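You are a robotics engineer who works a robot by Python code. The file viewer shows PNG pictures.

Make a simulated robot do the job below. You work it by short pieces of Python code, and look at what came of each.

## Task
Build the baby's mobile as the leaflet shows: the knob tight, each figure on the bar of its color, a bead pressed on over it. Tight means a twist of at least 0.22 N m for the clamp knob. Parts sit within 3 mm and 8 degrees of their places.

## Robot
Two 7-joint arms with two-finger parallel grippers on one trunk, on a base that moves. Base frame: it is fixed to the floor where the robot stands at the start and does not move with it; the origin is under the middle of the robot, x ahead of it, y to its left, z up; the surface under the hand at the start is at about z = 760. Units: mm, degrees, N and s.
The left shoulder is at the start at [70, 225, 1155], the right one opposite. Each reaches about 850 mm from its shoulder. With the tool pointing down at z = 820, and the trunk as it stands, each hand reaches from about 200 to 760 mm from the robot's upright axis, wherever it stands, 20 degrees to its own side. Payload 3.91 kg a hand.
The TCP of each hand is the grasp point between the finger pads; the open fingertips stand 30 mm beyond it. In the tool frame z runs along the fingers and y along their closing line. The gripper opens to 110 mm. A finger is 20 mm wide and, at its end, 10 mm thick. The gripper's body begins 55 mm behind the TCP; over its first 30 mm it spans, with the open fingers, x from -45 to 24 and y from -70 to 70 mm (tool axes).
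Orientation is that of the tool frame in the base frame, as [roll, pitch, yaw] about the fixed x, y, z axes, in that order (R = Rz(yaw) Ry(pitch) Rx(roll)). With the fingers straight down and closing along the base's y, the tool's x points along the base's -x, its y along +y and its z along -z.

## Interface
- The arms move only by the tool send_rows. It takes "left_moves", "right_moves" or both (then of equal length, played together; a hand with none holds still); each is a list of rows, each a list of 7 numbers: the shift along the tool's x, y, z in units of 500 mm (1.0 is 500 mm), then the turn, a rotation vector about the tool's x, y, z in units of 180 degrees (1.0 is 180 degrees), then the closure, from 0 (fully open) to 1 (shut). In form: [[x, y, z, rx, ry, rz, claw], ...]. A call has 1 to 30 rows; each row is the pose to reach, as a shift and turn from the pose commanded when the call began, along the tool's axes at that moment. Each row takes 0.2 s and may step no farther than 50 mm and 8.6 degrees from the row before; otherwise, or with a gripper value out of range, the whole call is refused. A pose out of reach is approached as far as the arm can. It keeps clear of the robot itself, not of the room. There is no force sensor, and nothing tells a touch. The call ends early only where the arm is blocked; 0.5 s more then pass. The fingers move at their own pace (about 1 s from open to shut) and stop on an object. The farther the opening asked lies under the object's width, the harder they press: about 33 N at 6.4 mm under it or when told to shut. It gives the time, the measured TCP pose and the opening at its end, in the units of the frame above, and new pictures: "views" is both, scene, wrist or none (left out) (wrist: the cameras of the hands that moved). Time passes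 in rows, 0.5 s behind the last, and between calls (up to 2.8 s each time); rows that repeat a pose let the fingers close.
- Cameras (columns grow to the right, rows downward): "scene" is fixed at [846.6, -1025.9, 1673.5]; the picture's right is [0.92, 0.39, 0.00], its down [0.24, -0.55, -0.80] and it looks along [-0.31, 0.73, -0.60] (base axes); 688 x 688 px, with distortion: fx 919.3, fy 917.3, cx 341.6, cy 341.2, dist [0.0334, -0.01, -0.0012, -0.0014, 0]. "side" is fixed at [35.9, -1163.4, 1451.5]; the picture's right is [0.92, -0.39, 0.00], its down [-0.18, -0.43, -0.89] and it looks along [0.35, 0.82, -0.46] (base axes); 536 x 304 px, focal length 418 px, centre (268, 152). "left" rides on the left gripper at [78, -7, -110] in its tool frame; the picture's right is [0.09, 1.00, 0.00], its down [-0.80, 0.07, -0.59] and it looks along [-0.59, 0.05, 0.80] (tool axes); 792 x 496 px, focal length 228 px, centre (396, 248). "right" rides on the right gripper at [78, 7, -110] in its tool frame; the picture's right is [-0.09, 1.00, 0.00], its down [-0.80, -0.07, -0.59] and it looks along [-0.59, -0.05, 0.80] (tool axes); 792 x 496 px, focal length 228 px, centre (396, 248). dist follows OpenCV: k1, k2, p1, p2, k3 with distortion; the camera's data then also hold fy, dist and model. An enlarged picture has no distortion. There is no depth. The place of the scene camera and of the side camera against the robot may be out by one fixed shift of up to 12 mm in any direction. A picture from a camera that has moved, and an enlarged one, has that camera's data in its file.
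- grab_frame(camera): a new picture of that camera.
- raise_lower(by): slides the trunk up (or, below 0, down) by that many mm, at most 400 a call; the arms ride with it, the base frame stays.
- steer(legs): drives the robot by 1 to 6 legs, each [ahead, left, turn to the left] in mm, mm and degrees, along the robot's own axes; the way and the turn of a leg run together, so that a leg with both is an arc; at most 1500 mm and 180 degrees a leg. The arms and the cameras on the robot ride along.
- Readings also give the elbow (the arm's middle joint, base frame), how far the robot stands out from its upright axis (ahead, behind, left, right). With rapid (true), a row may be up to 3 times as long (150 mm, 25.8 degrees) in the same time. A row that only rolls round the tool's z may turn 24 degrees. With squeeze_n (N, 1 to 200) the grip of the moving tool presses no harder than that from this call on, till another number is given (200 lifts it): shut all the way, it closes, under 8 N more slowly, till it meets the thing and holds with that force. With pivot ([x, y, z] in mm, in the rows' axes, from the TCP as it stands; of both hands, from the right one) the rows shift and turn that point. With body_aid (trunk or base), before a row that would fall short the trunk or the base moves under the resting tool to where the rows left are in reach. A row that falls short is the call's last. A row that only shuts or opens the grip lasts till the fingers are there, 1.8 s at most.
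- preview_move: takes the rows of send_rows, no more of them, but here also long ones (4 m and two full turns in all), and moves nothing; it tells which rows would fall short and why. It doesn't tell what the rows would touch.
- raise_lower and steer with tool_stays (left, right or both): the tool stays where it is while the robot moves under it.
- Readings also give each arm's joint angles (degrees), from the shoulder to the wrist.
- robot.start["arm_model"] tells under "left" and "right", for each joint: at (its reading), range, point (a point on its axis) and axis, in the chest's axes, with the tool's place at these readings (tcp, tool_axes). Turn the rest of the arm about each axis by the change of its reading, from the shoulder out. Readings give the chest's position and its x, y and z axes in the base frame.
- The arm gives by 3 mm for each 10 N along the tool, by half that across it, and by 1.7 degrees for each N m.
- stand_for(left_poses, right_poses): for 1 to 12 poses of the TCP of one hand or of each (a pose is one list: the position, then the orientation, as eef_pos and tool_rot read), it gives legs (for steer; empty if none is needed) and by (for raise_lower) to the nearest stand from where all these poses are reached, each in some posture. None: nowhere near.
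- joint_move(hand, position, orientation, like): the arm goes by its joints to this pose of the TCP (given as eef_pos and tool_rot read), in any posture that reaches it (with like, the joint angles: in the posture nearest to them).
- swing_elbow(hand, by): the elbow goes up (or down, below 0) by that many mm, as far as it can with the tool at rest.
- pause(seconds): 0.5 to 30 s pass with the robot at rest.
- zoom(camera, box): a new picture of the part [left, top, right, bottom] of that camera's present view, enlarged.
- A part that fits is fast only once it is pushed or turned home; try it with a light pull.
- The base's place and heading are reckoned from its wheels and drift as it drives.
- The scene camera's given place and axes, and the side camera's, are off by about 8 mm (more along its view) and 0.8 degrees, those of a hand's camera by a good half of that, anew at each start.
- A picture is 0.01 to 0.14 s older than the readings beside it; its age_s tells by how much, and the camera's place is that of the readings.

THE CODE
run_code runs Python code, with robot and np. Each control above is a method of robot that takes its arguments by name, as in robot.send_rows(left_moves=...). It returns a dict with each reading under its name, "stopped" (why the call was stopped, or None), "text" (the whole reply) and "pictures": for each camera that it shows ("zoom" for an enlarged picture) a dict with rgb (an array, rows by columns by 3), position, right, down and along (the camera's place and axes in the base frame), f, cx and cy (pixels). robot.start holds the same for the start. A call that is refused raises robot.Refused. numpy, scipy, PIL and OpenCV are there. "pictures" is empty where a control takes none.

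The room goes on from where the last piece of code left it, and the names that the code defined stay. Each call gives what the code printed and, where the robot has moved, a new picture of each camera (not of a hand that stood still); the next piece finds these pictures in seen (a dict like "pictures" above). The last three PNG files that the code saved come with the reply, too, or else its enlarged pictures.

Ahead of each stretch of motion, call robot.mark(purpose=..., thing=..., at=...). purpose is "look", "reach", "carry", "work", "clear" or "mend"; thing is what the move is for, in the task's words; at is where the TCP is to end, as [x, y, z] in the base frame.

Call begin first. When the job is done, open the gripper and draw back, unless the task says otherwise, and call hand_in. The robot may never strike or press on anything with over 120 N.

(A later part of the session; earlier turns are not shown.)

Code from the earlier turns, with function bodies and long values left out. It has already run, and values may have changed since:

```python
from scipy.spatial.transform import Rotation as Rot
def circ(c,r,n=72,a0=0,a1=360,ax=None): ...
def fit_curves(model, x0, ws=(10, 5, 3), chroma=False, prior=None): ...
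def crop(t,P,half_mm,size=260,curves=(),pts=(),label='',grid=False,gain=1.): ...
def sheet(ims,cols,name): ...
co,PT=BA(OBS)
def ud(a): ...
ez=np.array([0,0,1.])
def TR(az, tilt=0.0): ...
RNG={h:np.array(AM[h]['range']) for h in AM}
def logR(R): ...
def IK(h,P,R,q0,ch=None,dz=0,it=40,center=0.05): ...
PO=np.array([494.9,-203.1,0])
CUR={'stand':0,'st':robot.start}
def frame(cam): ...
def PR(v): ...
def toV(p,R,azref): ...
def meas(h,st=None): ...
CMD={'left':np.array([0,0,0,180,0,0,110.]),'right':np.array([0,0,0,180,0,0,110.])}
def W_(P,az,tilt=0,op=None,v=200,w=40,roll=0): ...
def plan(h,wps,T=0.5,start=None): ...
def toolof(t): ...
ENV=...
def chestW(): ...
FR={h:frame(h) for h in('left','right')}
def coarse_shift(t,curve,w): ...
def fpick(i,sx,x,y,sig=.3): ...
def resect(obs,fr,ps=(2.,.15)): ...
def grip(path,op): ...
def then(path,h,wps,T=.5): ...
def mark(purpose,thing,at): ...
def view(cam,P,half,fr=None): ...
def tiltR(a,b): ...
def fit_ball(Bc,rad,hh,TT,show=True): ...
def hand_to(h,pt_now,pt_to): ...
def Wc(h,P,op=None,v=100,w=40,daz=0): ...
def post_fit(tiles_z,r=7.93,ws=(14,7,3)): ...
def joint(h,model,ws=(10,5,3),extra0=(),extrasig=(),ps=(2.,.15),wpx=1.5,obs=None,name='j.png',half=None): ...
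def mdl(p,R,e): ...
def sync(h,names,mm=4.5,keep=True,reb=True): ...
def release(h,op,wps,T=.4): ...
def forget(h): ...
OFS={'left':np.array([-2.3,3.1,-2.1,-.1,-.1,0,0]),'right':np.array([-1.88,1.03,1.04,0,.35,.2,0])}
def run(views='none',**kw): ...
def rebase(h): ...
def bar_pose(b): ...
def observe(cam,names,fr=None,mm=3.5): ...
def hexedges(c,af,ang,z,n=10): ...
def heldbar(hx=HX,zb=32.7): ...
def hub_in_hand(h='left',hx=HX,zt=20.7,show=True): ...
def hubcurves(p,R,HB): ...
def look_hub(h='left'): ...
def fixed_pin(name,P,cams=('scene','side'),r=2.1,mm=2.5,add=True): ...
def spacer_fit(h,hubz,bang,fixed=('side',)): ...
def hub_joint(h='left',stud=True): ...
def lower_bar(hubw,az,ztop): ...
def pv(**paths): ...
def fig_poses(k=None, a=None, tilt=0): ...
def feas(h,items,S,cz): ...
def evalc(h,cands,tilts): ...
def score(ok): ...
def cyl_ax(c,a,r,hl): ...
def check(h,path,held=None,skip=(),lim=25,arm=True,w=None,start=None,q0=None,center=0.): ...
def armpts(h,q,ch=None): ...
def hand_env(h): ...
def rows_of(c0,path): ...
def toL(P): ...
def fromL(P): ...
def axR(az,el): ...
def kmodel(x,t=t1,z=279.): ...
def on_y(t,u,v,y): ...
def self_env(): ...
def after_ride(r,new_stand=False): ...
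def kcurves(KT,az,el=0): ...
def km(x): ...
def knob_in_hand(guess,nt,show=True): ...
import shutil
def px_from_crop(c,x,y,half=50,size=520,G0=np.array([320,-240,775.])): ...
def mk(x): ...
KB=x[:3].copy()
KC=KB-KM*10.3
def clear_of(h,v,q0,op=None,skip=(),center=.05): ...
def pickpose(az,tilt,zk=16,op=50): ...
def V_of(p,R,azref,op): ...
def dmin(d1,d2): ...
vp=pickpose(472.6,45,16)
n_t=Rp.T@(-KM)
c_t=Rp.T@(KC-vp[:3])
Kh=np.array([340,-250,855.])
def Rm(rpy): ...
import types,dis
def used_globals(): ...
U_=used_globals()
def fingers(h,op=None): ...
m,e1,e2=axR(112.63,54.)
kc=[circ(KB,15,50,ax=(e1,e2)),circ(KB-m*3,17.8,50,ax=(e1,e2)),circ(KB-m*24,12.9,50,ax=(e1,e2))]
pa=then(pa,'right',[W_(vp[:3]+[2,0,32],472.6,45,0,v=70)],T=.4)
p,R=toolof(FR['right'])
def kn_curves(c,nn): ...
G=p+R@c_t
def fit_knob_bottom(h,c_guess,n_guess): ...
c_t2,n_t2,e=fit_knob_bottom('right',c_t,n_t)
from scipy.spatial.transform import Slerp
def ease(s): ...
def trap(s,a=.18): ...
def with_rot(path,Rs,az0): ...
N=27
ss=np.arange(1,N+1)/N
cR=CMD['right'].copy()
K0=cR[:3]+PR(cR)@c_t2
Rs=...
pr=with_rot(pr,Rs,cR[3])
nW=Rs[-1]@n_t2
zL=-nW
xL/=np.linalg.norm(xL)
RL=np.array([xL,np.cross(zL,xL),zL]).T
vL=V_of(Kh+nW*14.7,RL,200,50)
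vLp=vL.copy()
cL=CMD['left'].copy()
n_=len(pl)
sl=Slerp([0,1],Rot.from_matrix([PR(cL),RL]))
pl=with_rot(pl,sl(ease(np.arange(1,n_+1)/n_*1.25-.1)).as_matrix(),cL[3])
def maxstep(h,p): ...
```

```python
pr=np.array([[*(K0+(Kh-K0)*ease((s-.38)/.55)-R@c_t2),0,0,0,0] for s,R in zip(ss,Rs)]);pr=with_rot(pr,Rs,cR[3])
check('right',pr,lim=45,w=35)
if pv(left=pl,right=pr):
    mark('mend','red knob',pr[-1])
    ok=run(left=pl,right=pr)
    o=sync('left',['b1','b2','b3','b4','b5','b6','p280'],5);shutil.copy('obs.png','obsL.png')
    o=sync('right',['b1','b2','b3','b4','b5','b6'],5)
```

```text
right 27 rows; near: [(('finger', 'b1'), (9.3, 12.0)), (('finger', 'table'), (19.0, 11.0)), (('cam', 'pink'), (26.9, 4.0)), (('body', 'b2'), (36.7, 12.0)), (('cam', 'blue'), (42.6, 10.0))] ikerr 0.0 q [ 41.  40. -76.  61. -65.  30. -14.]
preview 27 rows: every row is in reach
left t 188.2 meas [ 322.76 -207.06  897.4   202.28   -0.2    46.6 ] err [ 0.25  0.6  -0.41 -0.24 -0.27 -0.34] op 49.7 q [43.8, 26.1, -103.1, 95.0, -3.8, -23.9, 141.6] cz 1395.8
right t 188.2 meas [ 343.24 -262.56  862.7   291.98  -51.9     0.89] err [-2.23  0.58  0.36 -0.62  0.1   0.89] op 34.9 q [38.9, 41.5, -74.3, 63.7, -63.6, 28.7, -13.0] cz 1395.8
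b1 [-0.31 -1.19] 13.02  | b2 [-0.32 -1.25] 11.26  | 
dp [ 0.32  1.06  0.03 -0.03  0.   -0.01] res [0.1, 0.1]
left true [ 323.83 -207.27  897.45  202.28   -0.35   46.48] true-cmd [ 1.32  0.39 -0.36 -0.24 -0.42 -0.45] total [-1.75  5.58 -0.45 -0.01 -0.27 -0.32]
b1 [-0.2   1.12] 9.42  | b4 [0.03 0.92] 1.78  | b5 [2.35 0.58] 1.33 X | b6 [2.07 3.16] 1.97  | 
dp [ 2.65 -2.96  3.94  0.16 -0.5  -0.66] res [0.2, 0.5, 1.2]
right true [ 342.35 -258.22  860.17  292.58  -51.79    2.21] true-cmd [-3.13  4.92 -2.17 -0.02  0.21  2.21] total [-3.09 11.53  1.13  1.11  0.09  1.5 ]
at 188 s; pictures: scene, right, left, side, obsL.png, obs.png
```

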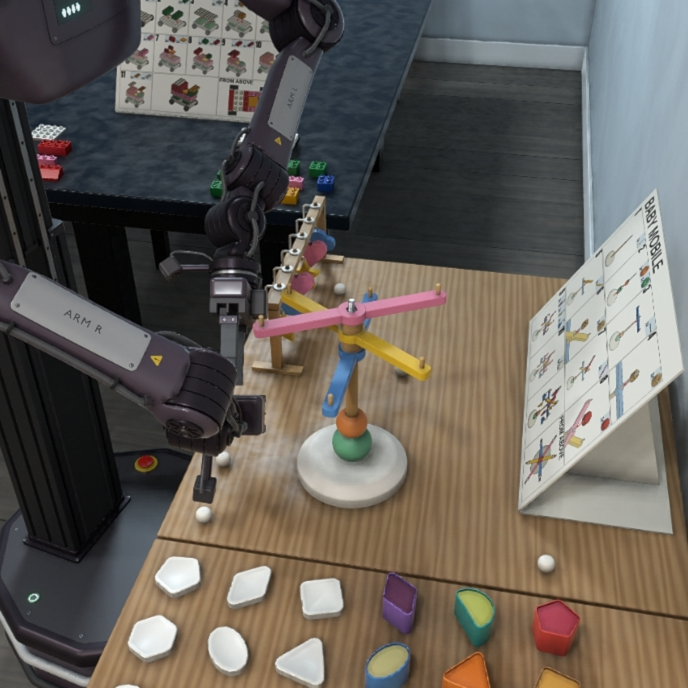

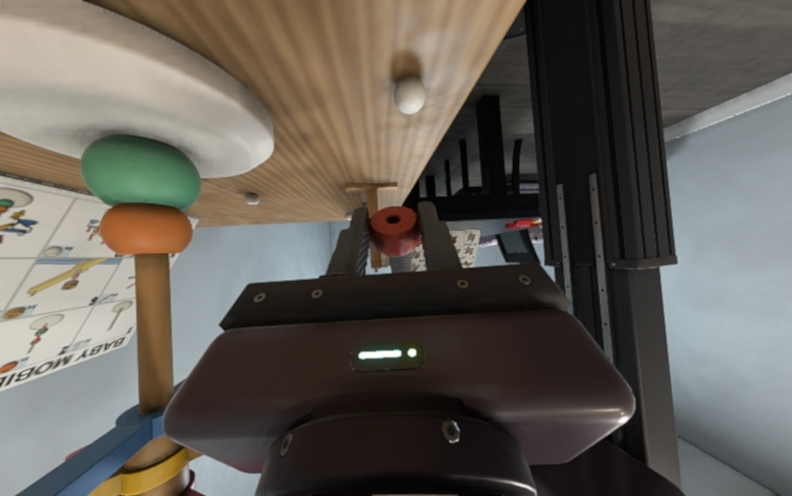

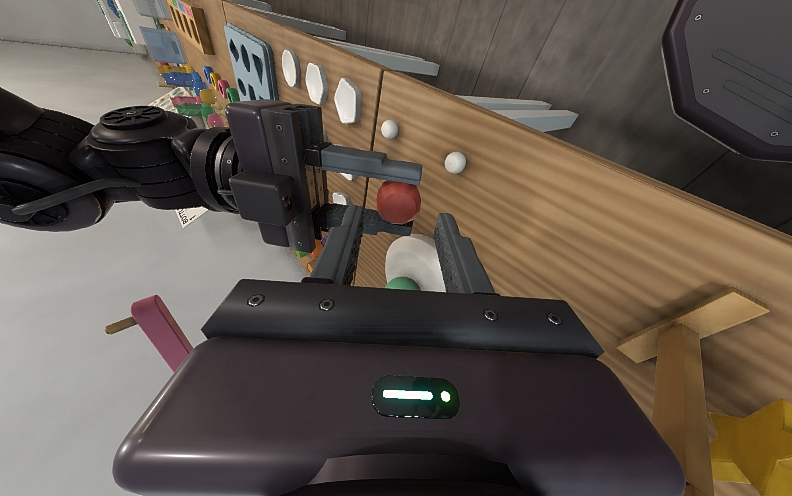

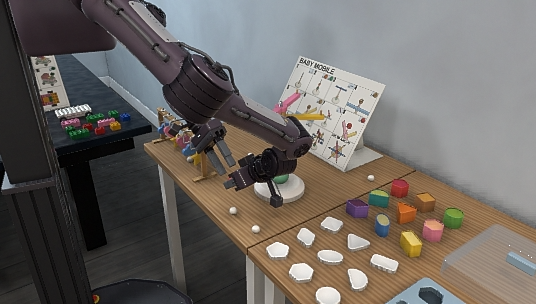

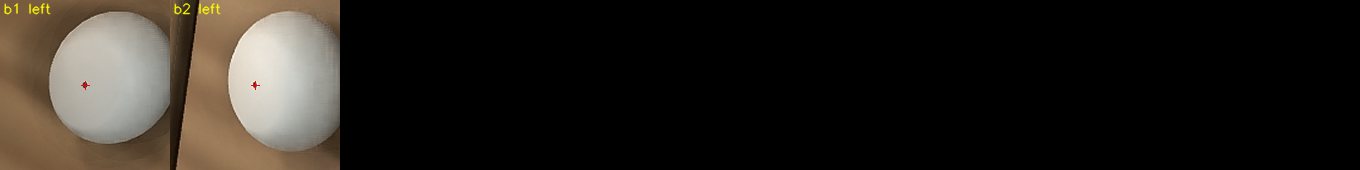

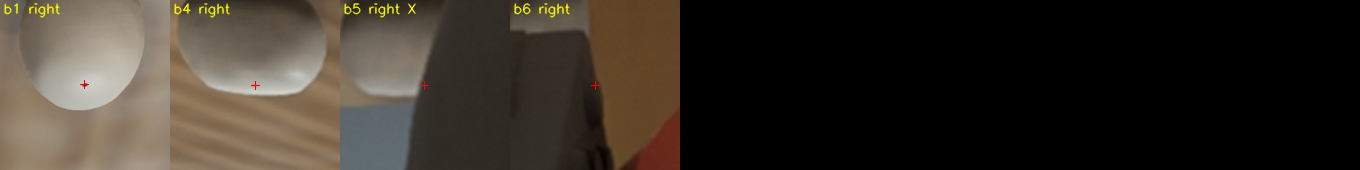

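```python
forget('right');o=sync('right',['b1','b4'],3)
c_t3,n_t3,e=fit_knob_bottom('right',c_t2,n_t2);print(c_t3.round(2),n_t3.round(3),e)
pR,RR=toolof(FR['right']);KcW=pR+RR@c_t3;nW=RR@n_t3;print(KcW,nW)
pL,RL_=toolof(FR['left']);tl_=view('left',KcW,45)
a0=np.cross(nW,RL_[:,1]);a0/=np.linalg.norm(a0);b0=np.cross(nW,a0)
def md(x): return [(tl_,circ(x[:3],x[3],80,ax=(a0,b0)))]
top0=KcW+nW*13.7;sh=coarse_shift(tl_,md([*top0,12.9])[0][1],30)
x,e,_=fit_curves(md,[*(top0+sh),12.9],ws=(8,4,3),prior=[5,5,5,.01]);print('top by left cam',x.round(2),e,'by right',top0.round(2),'in left tool',(RL_.T@(x[:3]-pL)).round(2),(RL_.T@(top0-pL)).round(2),(RL_.T@nW).round(3))
KtW=x[:3].copy()
sheet([crop(tl_,KcW,45,650,curves=kn_curves(KtW-nW*13.7,nW)[2:]+fingers('right')+fingers('left'),pts=[KtW],gain=1.5),crop(view('side',KcW,60),KcW,60,650,curves=kn_curves(KcW,nW)+fingers('right')+fingers('left'),gain=1.5)],2,'s.png')
```

```text
b1 [-0.2   1.11] 9.48  | b4 [0.02 0.92] 1.71  | 
dp [ 0.15 -0.81 -0.43  0.01  0.01 -0.01] res [0.0, 0.0]
right true [ 345.02 -261.85  862.7   292.22  -52.02    1.15] true-cmd [ 2.68 -3.63  2.54 -0.35 -0.23 -1.06] total [-0.42  7.9   3.67  0.76 -0.14  0.44]
[-2.91  0.06 15.64] [-0.988  0.001  0.154] 0.23623080817281897
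[ 339.91991462 -248.68751893  855.38078777] [-0.27442007  0.67605935  0.68384017]
top by left cam [ 332.07 -237.47  869.93   12.9 ] 0.5223248797332644 by right [ 336.16 -239.43  864.75] in left tool [ 3.99 -1.46 41.46] [ 0.98  0.   47.48] [-0.006  0.007 -1.   ]
at 188 s; pictures: obs.png, s.png
```

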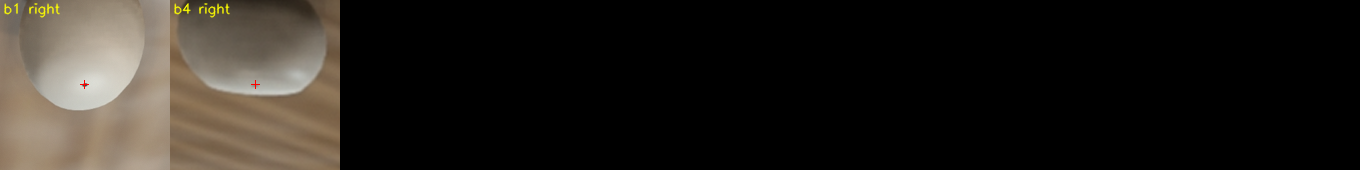

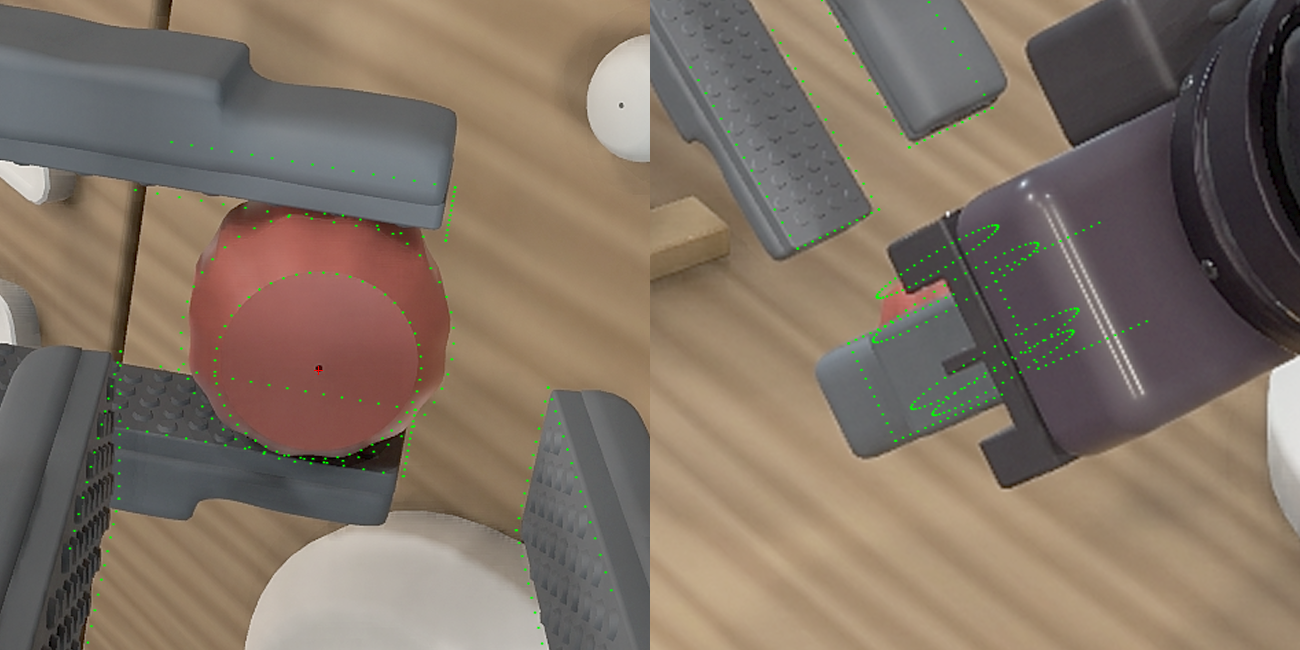

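```python
tgt=pL+RL_@np.array([1.0,-1.2,46.5])
pl=grip(plan('left',[Wc('left',tgt,None,v=70)],T=.4),0)
if pv(left=pl):
    mark('mend','red knob',tgt)
    ok=run(left=pl)
    if ok and 32<CUR['st']['left_opening']<37:
        bk=CMD['right'][:3]-PR(CMD['right'])[:,2]*55
        pr=release('right',50,[Wc('right',bk,None,v=100)])
        mark('clear','red knob',bk)
        ok=run(right=pr);print(CUR['st']['left_opening'])
FR['left']=frame('left');pL,RL_=toolof(FR['left']);G=pL+RL_@[0,0,12]
sheet([crop(view(c,G,40),G,40,500,curves=kn_curves(pL+RL_@[0,0,14.7],-RL_[:,2])+fingers('left'),label=c,gain=1.4) for c in('left','side','scene')],3,'s.png')
```

```text
preview 7 rows: every row is in reach
left t 190.6 meas [ 335.45 -241.66  865.4   202.28   -0.2    46.3 ] err [-0.73 -2.12 -0.89  0.    0.15 -0.19] op 35.0 q [42.0, 17.5, -103.1, 83.2, -3.4, -20.8, 141.8] cz 1395.5
right t 192.7 meas [ 361.23 -303.57  895.    291.98  -52.      0.89] err [ 0.84 -1.18 -1.55 -0.25  0.01 -0.26] op 49.7 q [42.7, 46.2, -74.1, 64.4, -69.0, 32.1, -15.1] cz 1395.7
35.0
at 193 s; pictures: scene, right, left, side, s.png
```

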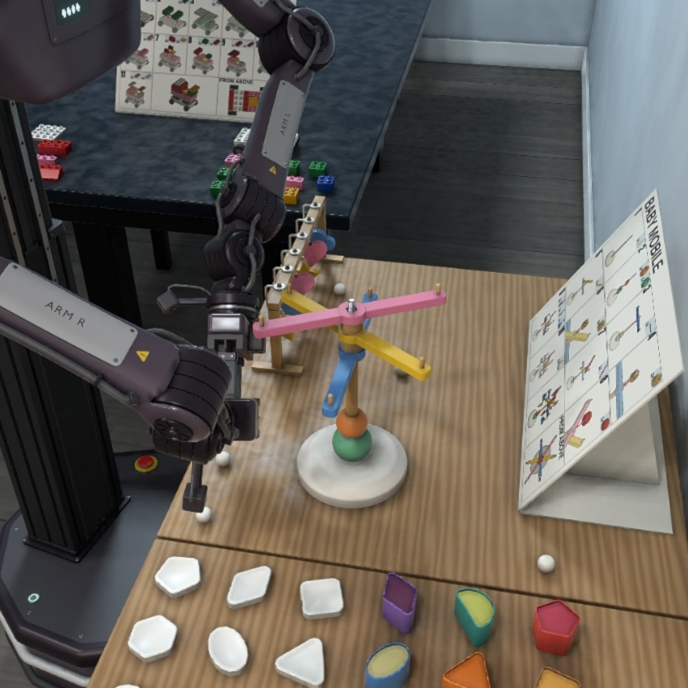

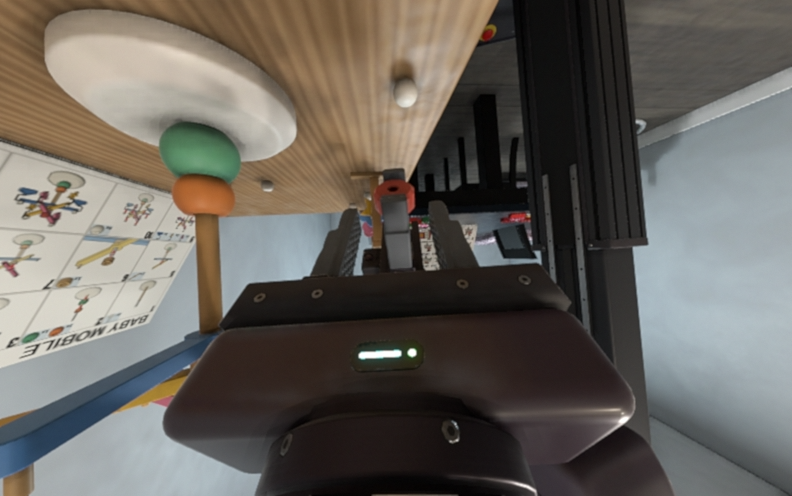

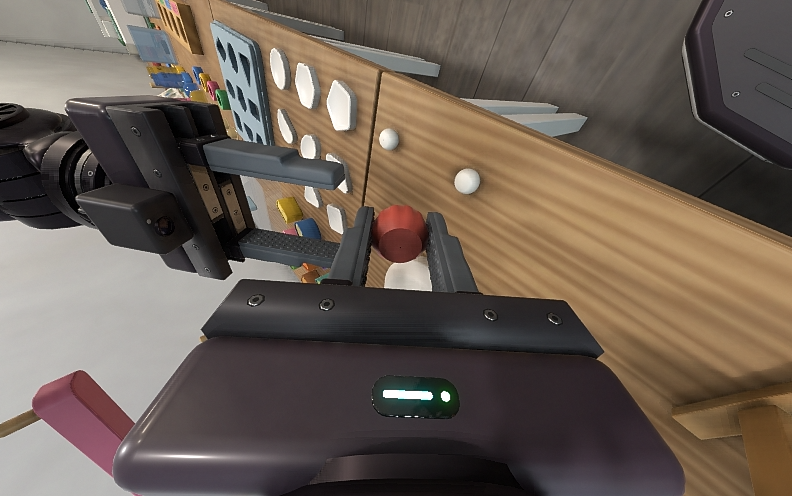

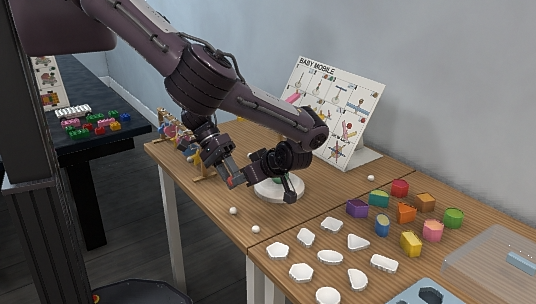

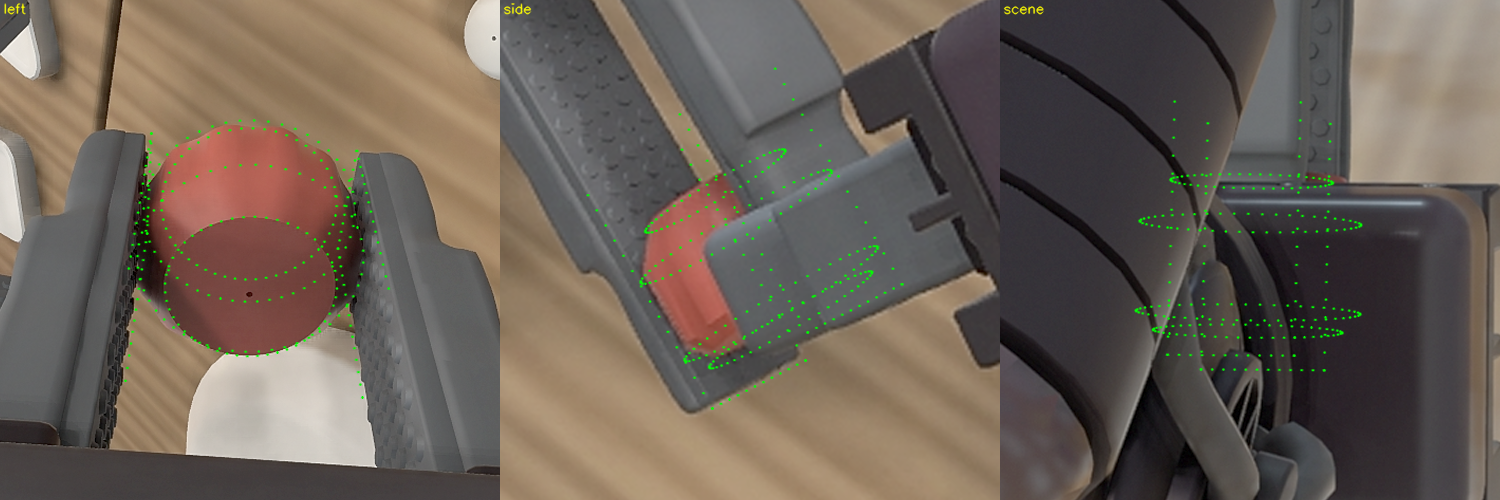

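```python
rebase('left')
cL=CMD['left'].copy();azL=202.3
pl=plan('left',[W_([312,-205,915],azL,0,0,v=110,roll=44),W_([305,-195,1085],azL,0,0,v=140,roll=26),W_([400,-200,1110],azL,0,0,v=140,roll=6),W_([*PO[:2],1090],azL,0,0,v=130),W_([*PO[:2],1075],azL,0,0,v=60)],T=.7)
hpR=np.array([*(np.array([*PO[:2],0])+106.2*ud(280.5))[:2],979.8]);preR=hpR-TR(280.5,-45)[:,2]*38
pr=plan('right',[W_([395,-375,905],288,-50,42,v=110),W_([500,-385,990],282,-46,40,v=130),W_(preR-TR(280.5,-45)[:,2]*20,280.5,-45,40,v=110),W_(preR,280.5,-45,40,v=70)],T=.7)
ql=check('left',pl,lim=45,w=35);qr=check('right',pr,lim=45);pv(left=pl,right=pr);print(maxstep('left',pl),maxstep('right',pr))
for az in (330,300,270,240,202,150,100,50,0,-30,-60):
    q,e,b,d=clear_of('left',np.array([*PO[:2],1060,az,0,0,50]),ql+np.r_[[0]*6,np.clip(202-az,-300,300)]*1.,center=0.,skip=('post','pink','spB','yel'));print(az,q.round(0),round(e,1),b[:2])
```

```text
left true [ 335.1  -241.93  865.33  202.17   -0.15   46.31] true-cmd [-1.08 -2.38 -0.97 -0.11  0.2  -0.17] total [-2.83  3.19 -1.42 -0.12 -0.07 -0.49]
left 22 rows; near: [(('finger', 'post'), (10.0, 22.0)), (('finger', 'pink'), (16.0, 22.0)), (('finger', 'spB'), (29.2, 22.0)), (('body', 'yel'), (32.1, 5.3)), (('body', 'rail'), (41.7, 3.3)), (('finger', 'yel'), (44.0, 22.0))] ikerr 57.4 q [ 86. -16. -97.  41. -83.   2. 170.]
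right 17 rows; near: [(('finger', 'blue'), (11.6, 17.0))] ikerr 0.0 q [ 67.  35. -80.  39. -81.  36. -11.]
preview 22 rows: left hand would fall short: row 11, 12, 13, 14, 15, 16, 17, 18, 19, 20, 21, 22 (row 11: joint 5, 7 at its end (1 is at the shoulder); short by 20.0 mm and 3.0 degrees; another posture of the arm reaches the last pose; with body_aid the robot looks for a place from which the rows are in reach)
(np.float64(26.9), np.float64(4.98)) (np.float64(24.8), np.float64(1.32))
330 [  93.  -18. -116.   47.  -71.   20.  -52.] 0.0 [(43.0, 'finger', 'spA'), (127.0, 'body', 'spA')]
300 [  99.  -19. -128.   53.  -60.   31.  -72.] 0.0 [(43.0, 'finger', 'spA'), (127.0, 'body', 'spA')]
270 [  34.  -23.  -25.   65.  -14. -105.  137.] 0.0 [(43.0, 'finger', 'spA'), (127.0, 'body', 'spA')]
240 [ 58. -23. -18.  29. -84. -86. 172.] 14.5 [(43.0, 'finger', 'spA'), (127.0, 'body', 'spA')]
202 [ 84. -17. -98.  40. -82.   1. 169.] 0.0 [(43.0, 'finger', 'spA'), (127.0, 'body', 'spA')]
150 [  90.  -17. -110.   45.  -75.   14.  123.] 0.0 [(43.0, 'finger', 'spA'), (127.0, 'body', 'spA')]
100 [  85.  -17. -100.   41.  -81.    3.   68.] 0.0 [(43.0, 'finger', 'spA'), (127.0, 'body', 'spA')]
50 [  89.  -17. -109.   44.  -76.   13.   23.] 0.0 [(43.0, 'finger', 'spA'), (127.0, 'body', 'spA')]
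0 [  41.  -23.  -43.   55.   55. -107.  172.] 0.0 [(43.0, 'finger', 'spA'), (127.0, 'body', 'spA')]
-30 [  35.  -21.  -34.   64.   18. -105.  172.] 0.0 [(43.0, 'finger', 'spA'), (127.0, 'body', 'spA')]
-60 [  34.  -23.  -25.   65.  -14. -105.  167.] 0.0 [(43.0, 'finger', 'spA'), (127.0, 'body', 'spA')]
at 193 s; pictures: scene, side
```

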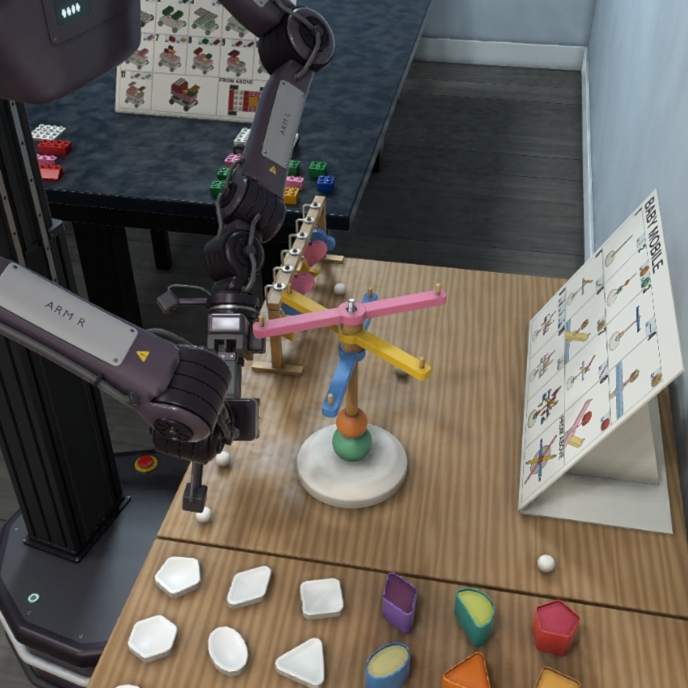

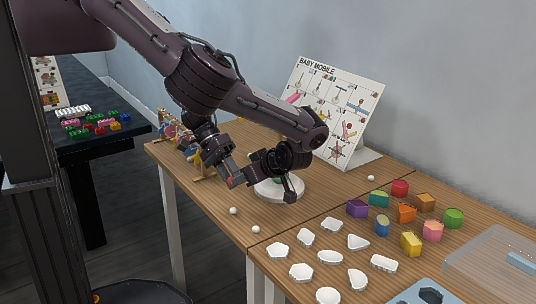

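```python
def family(h,v,n=60,ch=None,seed=0):
    g=np.random.default_rng(seed);lo,hi=RNG[h].T;out=[];ch=ch or chestW()
    for k in range(n):
        q,e=IK(h,v[:3],PR(v),lo+(hi-lo)*g.uniform(.1,.9,7),ch=ch,it=40,center=0.)
        if e<.5: out.append((q,np.minimum(q-lo,hi-q)[:6].min(),armpts(h,q,ch)[1][3]))
    return sorted(out,key=lambda o:o[0][2])
for q,mg,el in family('left',np.array([*PO[:2],1065,150,0,0,50]))[::3]: print(q.round(0),round(mg),el.round(0))
print(armpts('left',CUR['st']['left_joint angles'])[1][3].round(0))
```

```text
[  98.  -19. -124.   52.  -64.   28.  135.] 4 [ 323.   14. 1423.]
[  91.  -17. -111.   46.  -75.   16.  125.] 6 [ 326.   19. 1394.]
[  88.  -17. -105.   43.  -79.    9.  121.] 5 [ 326.   20. 1381.]
[  87.  -16. -102.   42.  -80.    6.  119.] 4 [ 326.   21. 1375.]
[  42.  -23.  -44.   54.   59. -108.  -41.] 0 [ 238.   -5. 1206.]
[  36.  -21.  -36.   64.   22. -106.  -11.] 2 [ 219.    5. 1182.]
[ 237.  196. 1176.]
at 193 s; pictures: none, as the robot has not moved
```

```python
def leanR(az,lean,laz): return Rot.from_rotvec(np.radians(lean)*np.cross(ez,ud(laz))).as_matrix()@TR(az,0)
def plan_lean(h,wps,l0,T=.6):
    # wps use az, tilt:=lean, roll:=lean azimuth
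    st=CMD[h].copy();st[3:6]=l0;p=plan(h,wps,T,start=st);return with_rot(p,[leanR(*v[3:6]) for v in p],CMD[h][3])
def lean_of(h):
    R=PR(CMD[h]);b=-R[:,2];ln=np.degrees(np.arccos(np.clip(b[2],-1,1)));laz=np.degrees(np.arctan2(b[1],b[0]))
    x=(Rot.from_rotvec(np.radians(ln)*np.cross(ez,ud(laz))).as_matrix().T@R)[:,0];az=np.degrees(np.arctan2(x[1],x[0]));az+=360*round((CMD[h][3]-az)/360);return np.array([az,ln,laz])
l0=lean_of('left');print(l0)
for azE in (190,175,160):
    pl=plan_lean('left',[W_([312,-205,915],200,46,0,v=110,roll=114),W_([310,-190,1085],(200+azE)/2,42,0,v=140,roll=120),W_([400,-195,1110],azE,28,0,v=140,roll=128),W_([*PO[:2],1088],azE,4,0,v=130,roll=130,w=30),W_([*PO[:2],1075],azE,0,0,v=50,roll=130,w=15)],l0,T=.7)
    ql=check('left',pl,lim=45,w=35);print(maxstep('left',pl))
    if pv(left=pl,right=pr): break
```

```text
[202.10229864  46.31427868 112.30891589]
left 22 rows; near: [(('finger', 'post'), (10.0, 22.0)), (('finger', 'pink'), (16.0, 22.0)), (('finger', 'spB'), (29.2, 22.0)), (('body', 'yel'), (35.0, 5.0)), (('body', 'rail'), (40.6, 3.3)), (('finger', 'yel'), (44.0, 22.0))] ikerr 0.0 q [ 85. -16. -95.  40. -84.  -0. 157.]
(np.float64(27.1), np.float64(5.72))
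preview 22 rows: every row is in reach
at 193 s; pictures: scene, side
```

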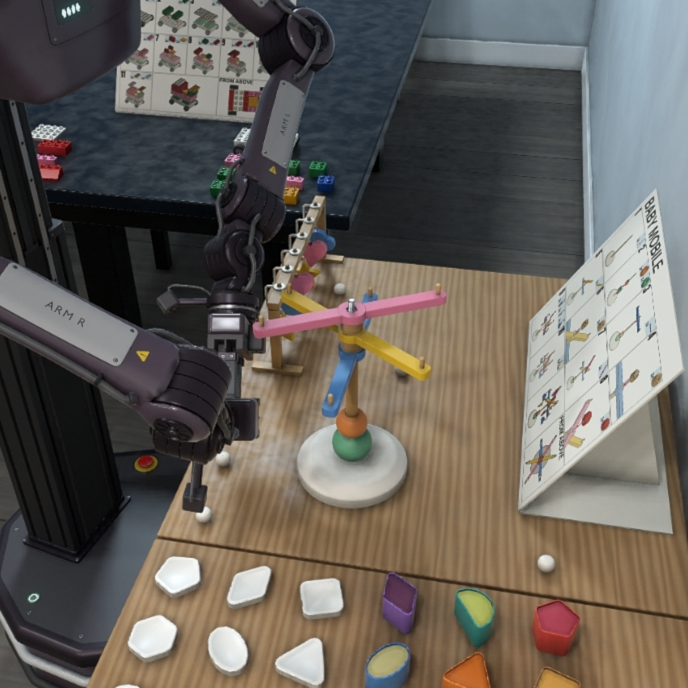

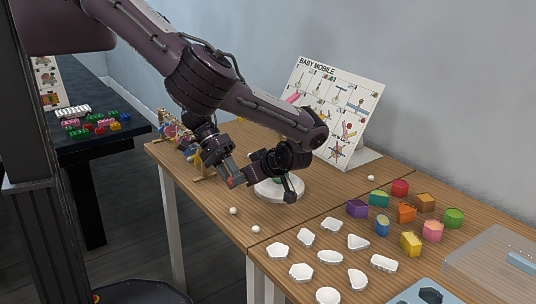

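```python
mark('carry','red knob',pl[-1])
ok=run(left=pl,right=pr)
o=sync('left',['b1','b2','b3','b4','b5','p100','p280','rp1','rp2'],4);shutil.copy('obs.png','obsL.png')
o=sync('right',['b4','b3','p280','stud'],4)
```

```text
left t 198.1 meas [ 495.28 -202.12 1075.79  190.08    0.1     0.3 ] err [0.03 1.48 0.79 0.08 0.1  0.3 ] op 35.0 q [85.3, -13.7, -94.5, 45.2, -83.9, -0.9, 159.0] cz 1396.1
right t 198.1 meas [ 519.13 -333.03 1006.78  280.58  -45.      0.09] err [-0.37  1.41  0.11  0.08 -0.    0.09] op 40.2 q [72.3, 40.4, -94.4, 52.2, -67.2, 43.7, 2.3] cz 1396.1
b3 [-1.6   1.24] 0.25 X | b4 [ 0.35 -1.03] 14.17  | b5 [ 1.35 -1.48] 9.5  | p100 [ 0.01 -0.45] 0.49  | p280 [-2.29 -2.05] 0.24  | 
dp [ 1.    1.11  2.27  0.05  0.04 -0.09] res [2.0, 0.7, 4.6, 1.4]
left true [ 495.62 -200.86 1074.91  190.14    0.05    0.3 ] true-cmd [ 0.37  2.74 -0.09  0.14  0.05  0.3 ] total [-2.46  5.93 -1.51  0.02 -0.02 -0.2 ]
b4 [-1.11 -1.13] 2.47  | b3 [-0.87 -1.43] 5.19  | p280 [ 0.02 -1.36] 0.28  | 
dp [-0.44  1.44 -0.22  0.02  0.14  0.07] res [0.2, 0.0, 0.2]
right true [ 519.82 -333.35 1007.35  280.9   -44.98    0.3 ] true-cmd [0.32 1.09 0.68 0.4  0.02 0.3 ] total [-0.1   9.    4.35  1.16 -0.11  0.74]
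at 198 s; pictures: scene, right, left, side, obsL.png, obs.png
```

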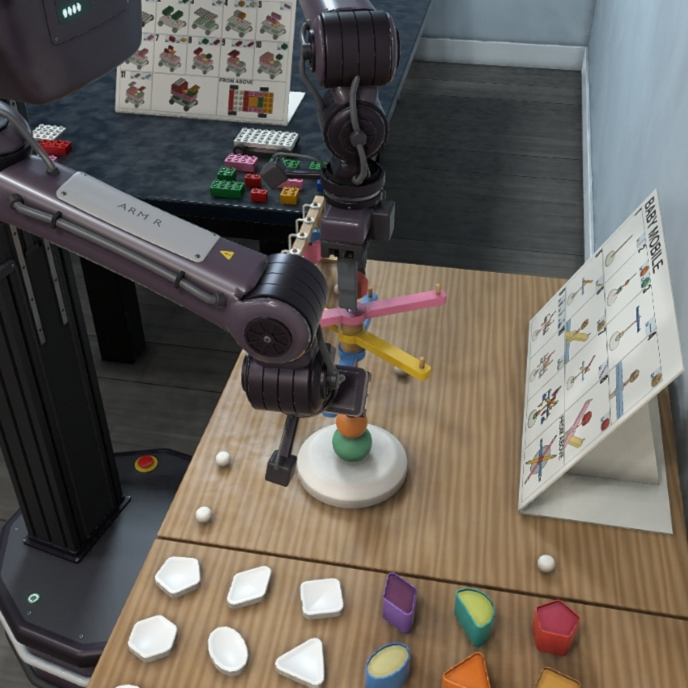

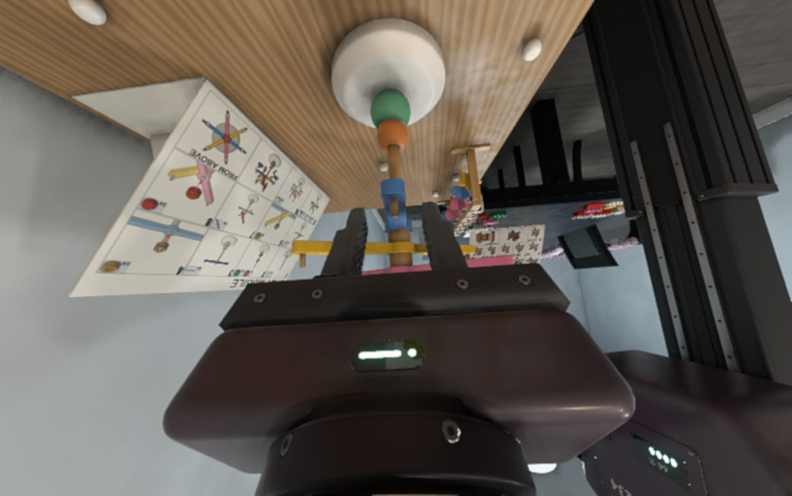

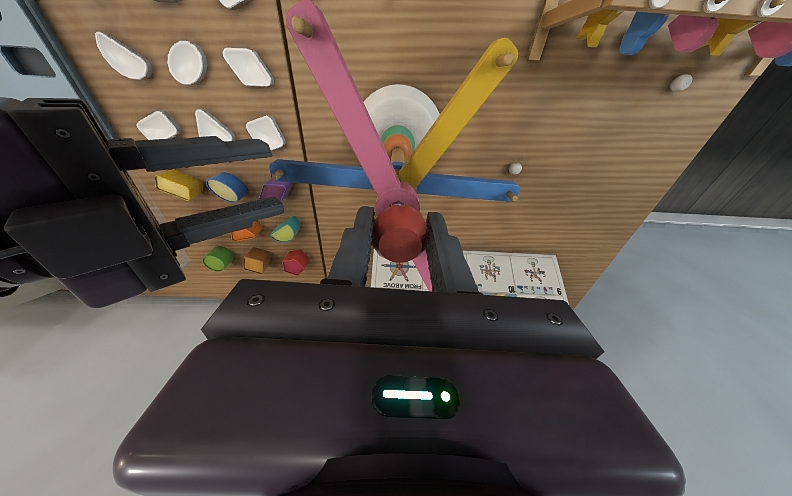

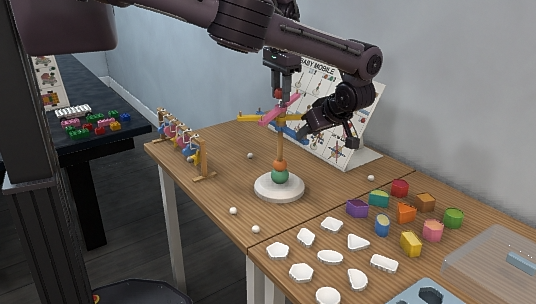

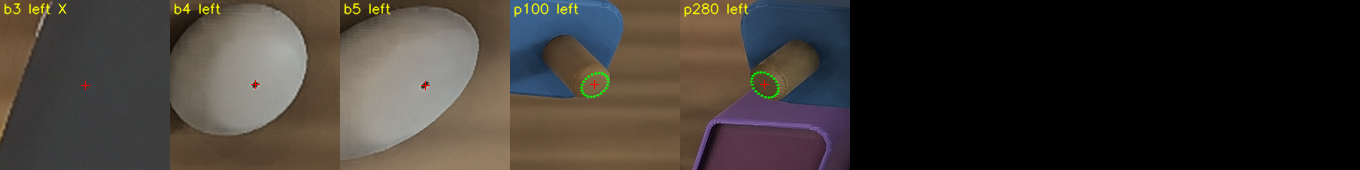

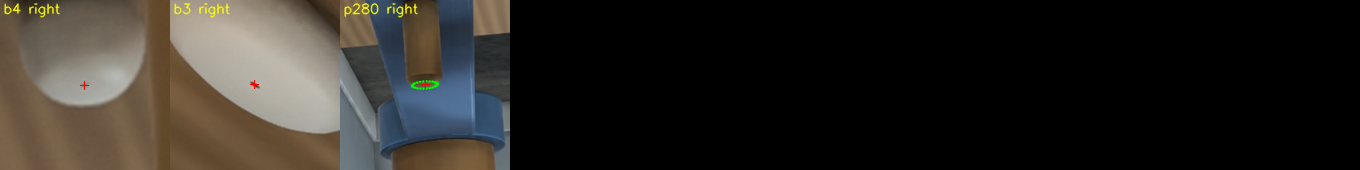

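```python
pL,RL_=toolof(FR['left']);tl_=view('left',pL+RL_@[0,0,15],30)
def md(x):
    Q=Rot.from_rotvec(np.radians([x[3],x[4],0])).as_matrix();return [(tl_,circ(x[:3],13.2,80,ax=(Q[:,0],Q[:,1]))@RL_.T+pL)]
x,e,_=fit_curves(md,[0,0,1,0,0],ws=(10,5,3),prior=[3,1,1.5,5,3]);print('top in tool',x.round(2),e)
kt=x[:3].copy();Kc=pL+RL_@(kt+[0,0,13.7]);print('centre',Kc.round(2),'bottom',(pL+RL_@(kt+[0,0,24])).round(2),PT['stud'])
ST=PT['stud'];G=ST+[0,0,12]
TS={c:view(c,G,30) for c in('scene','side')}
sheet([crop(TS[c],G,30,600,curves=kn_curves(Kc,-RL_[:,2])+fingers('left')+[circ(ST,3,20),circ(ST-[0,0,1],4,20)],label=c,gain=1.4) for c in TS]+[crop(tl_,pL+RL_@[0,0,15],30,600,curves=kn_curves(Kc,-RL_[:,2])[2:]+[circ(ST,3,20),circ([*PO[:2],1027.7],17,40)],pts=[pL+RL_@kt],gain=1.4)],3,'s.png')
```

```text
top in tool [-1.78 -0.02  3.76  0.54  0.53] 0.07102528989881272
centre [ 497.38 -200.67 1057.45] bottom [ 497.38 -200.72 1047.15] [ 495.31148927 -203.58293995 1041.50442896]
at 198 s; pictures: s.png
```

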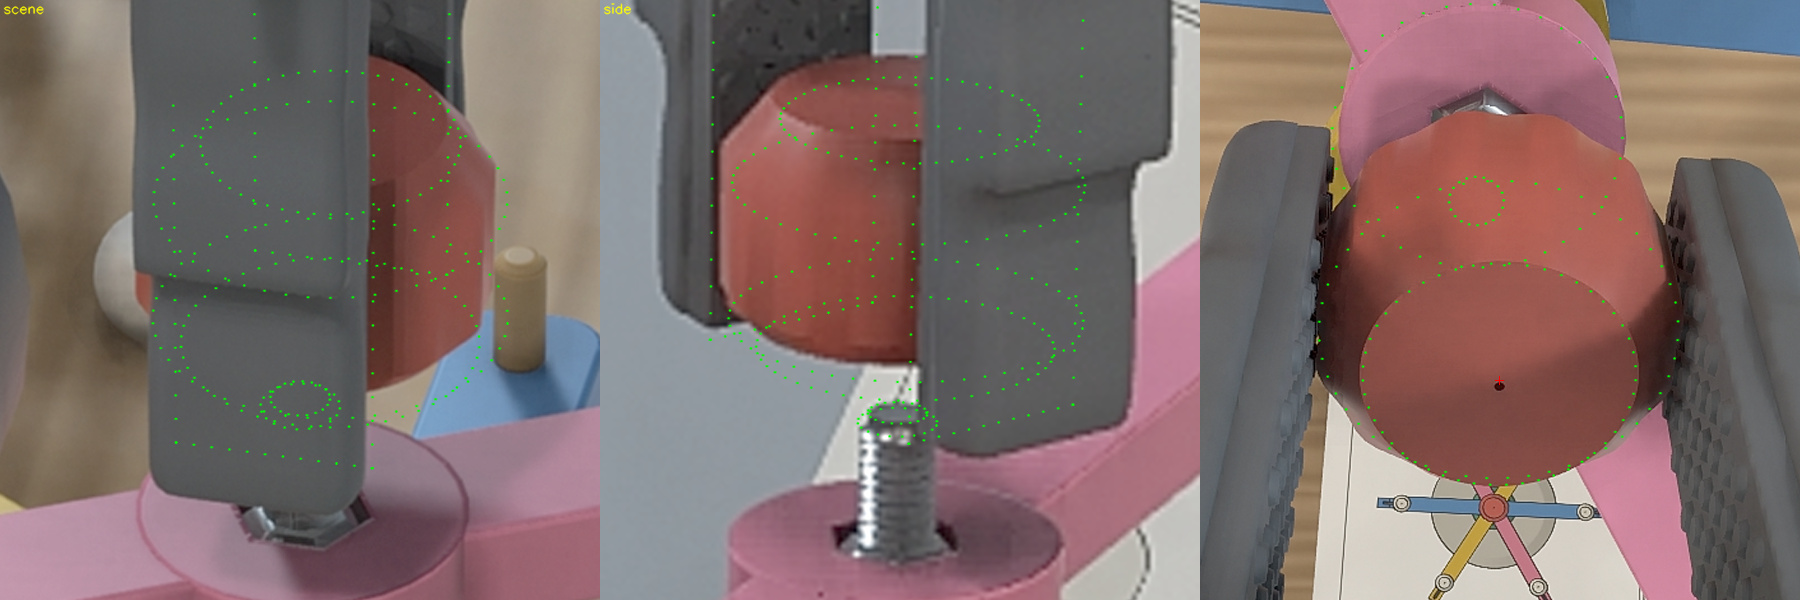

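```python
kt=np.array([0.,0,0.9]);Kb=pL+RL_@(kt+[0,0,24]);print(Kb)
tgt=np.array([ST[0]-.15,ST[1]+.05,1041.5+24.9+2.0])
pl=plan('left',[W_(tgt,190,0,0,v=12)],T=.4)
pr=grip(plan('right',[W_(hpR,280.5,-45,None,v=50)],T=.4),0)
check('right',pr,skip=('blue',),w=18)
if pv(left=pl,right=pr):
    mark('carry','red knob',tgt)
    ok=run(left=pl,right=pr)
    o=sync('left',['b4','b5','p100','p280'],3)
    pL,RL_=toolof(FR['left']);tl_=view('left',pL+RL_@[0,0,15],30);Kc=pL+RL_@(kt+[0,0,13.7]);G=ST+[0,0,6]
    TS={c:view(c,G,30) for c in('scene','side')}
    sheet([crop(TS[c],G,30,600,curves=kn_curves(Kc,-RL_[:,2])+fingers('left')+[circ(ST,3,20),circ([*PO[:2],1027.7],17,40)],label=c,gain=1.4) for c in TS]+[crop(tl_,pL+RL_@[0,0,15],30,600,curves=kn_curves(Kc,-RL_[:,2])[2:]+[circ(ST,3,20),circ([*PO[:2],1027.7],17,40)],pts=[pL+RL_@kt],gain=1.4)],3,'s.png')
```

```text
[ 495.62051323 -200.99509557 1050.01457716]
right 7 rows; near: [] ikerr 0.0 q [ 69.  36. -94.  49. -64.  43.   3.]
preview 7 rows: every row is in reach
left t 200.4 meas [ 493.98 -205.62 1070.49  189.98    0.1    -0.  ] err [-1.18 -2.09  2.09 -0.02  0.1  -0.  ] op 35.0 q [87.8, -15.1, -102.0, 45.7, -80.2, 6.2, 161.6] cz 1396.6
right t 200.4 meas [ 511.04 -309.22  979.49  279.88  -45.     -0.31] err [-3.57 -1.2  -0.31 -0.62 -0.   -0.31] op 17.3 q [68.3, 38.3, -92.5, 52.4, -63.6, 41.0, 4.7] cz 1396.6
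b4 [-0.63 -1.07] 13.98  | b5 [-0.79 -0.78] 10.03  | p100 [-0.76 -0.77] 0.39  | p280 [-1.92 -3.12] 0.34  | 
dp [ 1.13  2.52  1.28  0.14  0.08 -0.15] res [1.9, 0.8, 7.1, 2.7]
drop p100
dp [ 0.76  3.28  1.88  0.28  0.1  -0.13] res [0.5, 0.2, 0.3]
left true [ 496.24 -203.65 1068.88  190.11    0.27   -0.05] true-cmd [ 1.08 -0.12  0.48  0.11  0.27 -0.05] total [-1.38  5.81 -1.03  0.13  0.25 -0.24]
at 200 s; pictures: scene, right, left, side, obs.png, s.png
```

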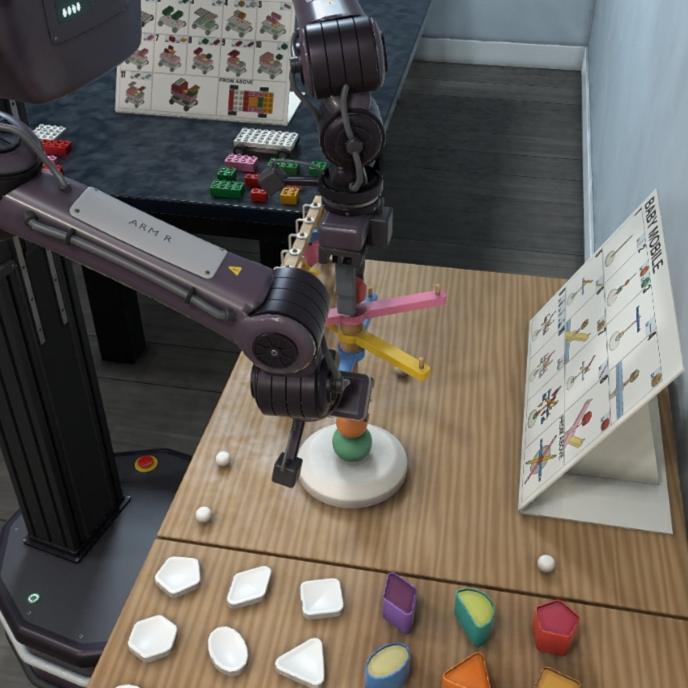

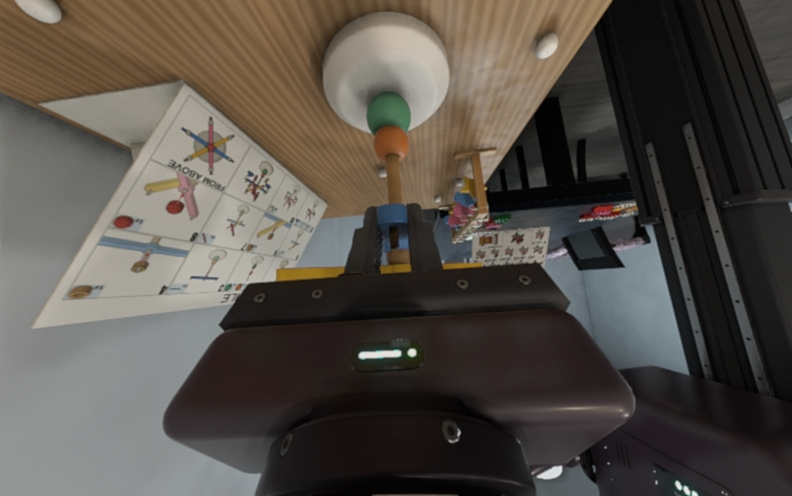

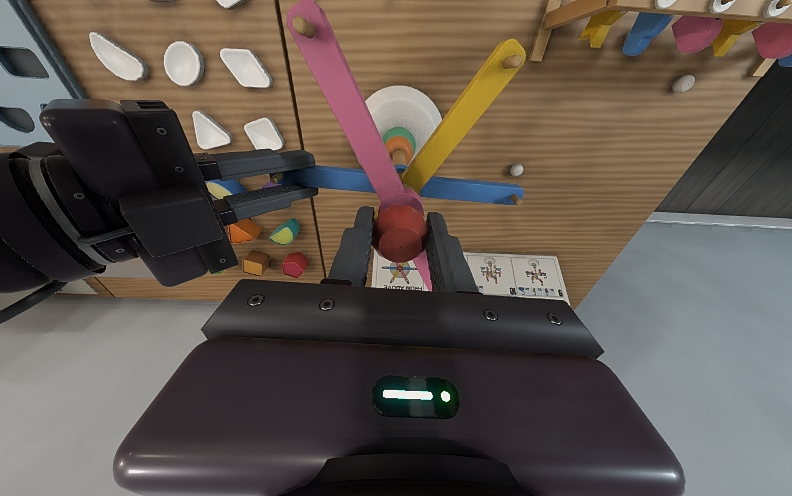

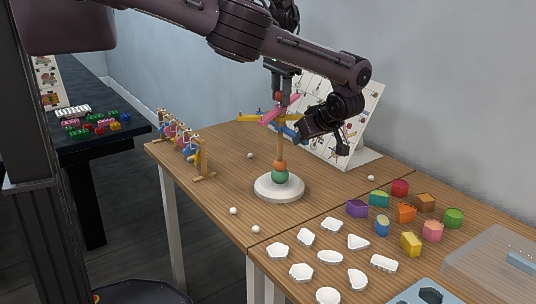

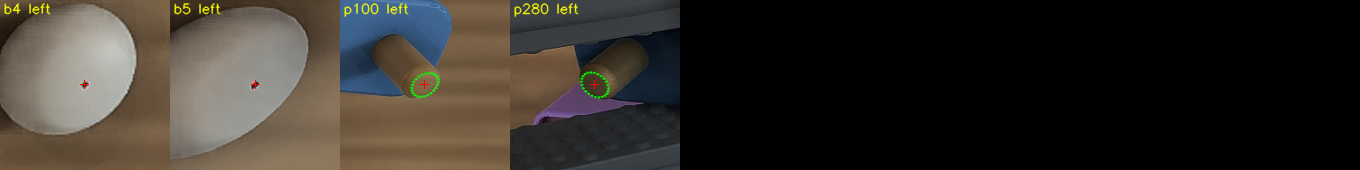

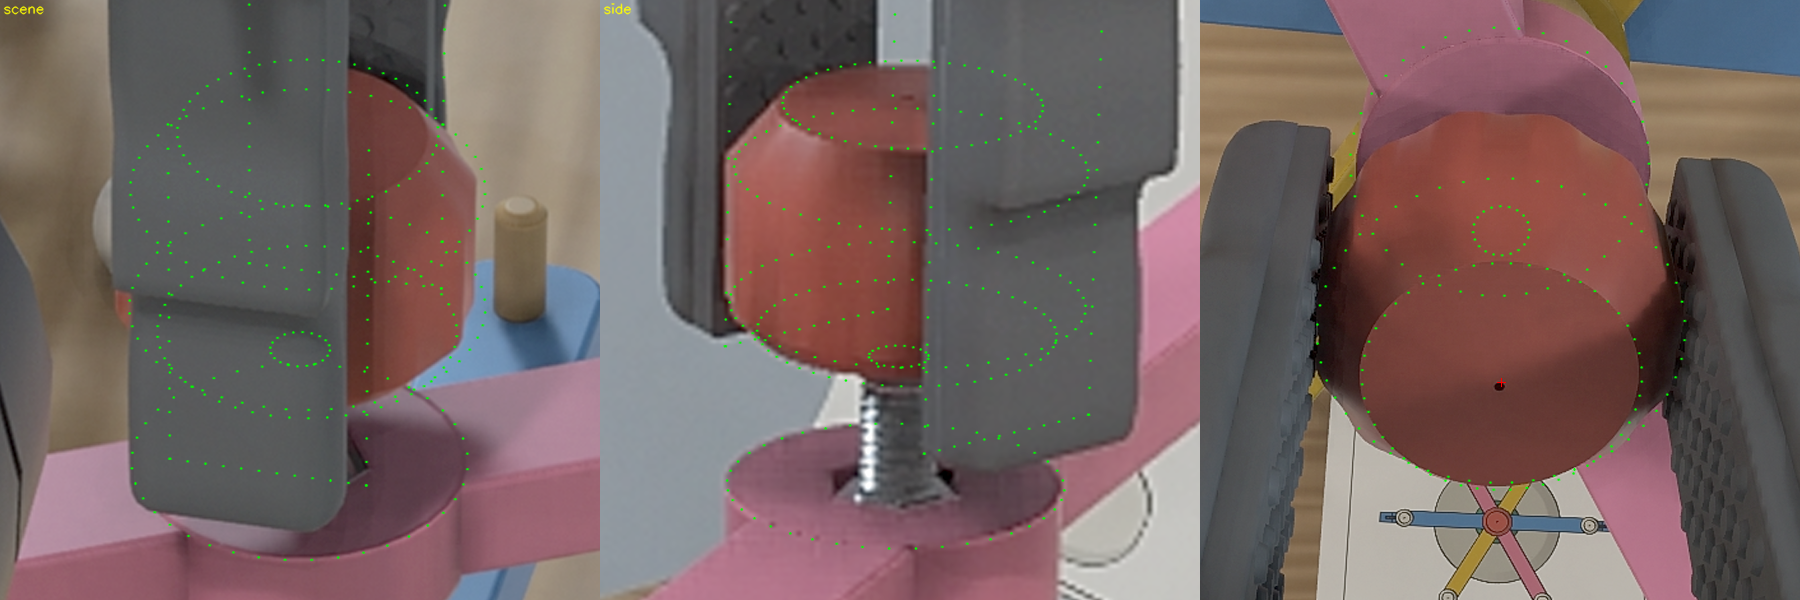

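```python
forget('left')
d=np.array([ST[0]+.15,ST[1]-.45,1068.8])-CMD['left'][:3];CMD['left'][:3]+=d;OFS['left'][:3]+=d
d=np.array([190,0,0])-CMD['left'][3:6];CMD['left'][3:6]+=d;OFS['left'][3:6]+=d
tgt=np.array([ST[0],ST[1],1068.8-6.5])
pl=plan('left',[W_([ST[0],ST[1],1067.8],190,0,0,v=8),W_(tgt,190,0,0,v=12)],T=.3)
mark('carry','red knob',tgt);ok=run(left=pl)
def knob_look(zb,extra=True,half=30):
    G=np.array([*ST[:2],1045.]);Kc=np.array([*ST[:2],zb+10.3]);ims=[]
    for c in('scene','side'):
        t=view(c,G,half);ims.append(crop(t,G,half,600,curves=kn_curves(Kc,ez)+[circ([*PO[:2],1027.7],17,40)],label=c,gain=1.4));TS[c]=t
    FR['left']=frame('left');p,R=toolof(FR['left']);t=view('left',p+R@[0,0,15],30);TS['left']=t
    ims.append(crop(t,p+R@[0,0,15],30,600,curves=[circ(p+R@kt,12.9,50,ax=(R[:,0],R[:,1]))],gain=1.4));sheet(ims,3,'s.png')
knob_look(1039.5)
```

```text
left t 201.6 meas [ 495.08 -205.32 1062.29  190.08    0.2    -0.  ] err [-0.23 -1.74 -0.01  0.08  0.2  -0.  ] op 35.0 q [87.1, -15.3, -102.4, 45.2, -79.6, 5.9, 161.4] cz 1396.6
at 202 s; pictures: scene, left, side, s.png
```

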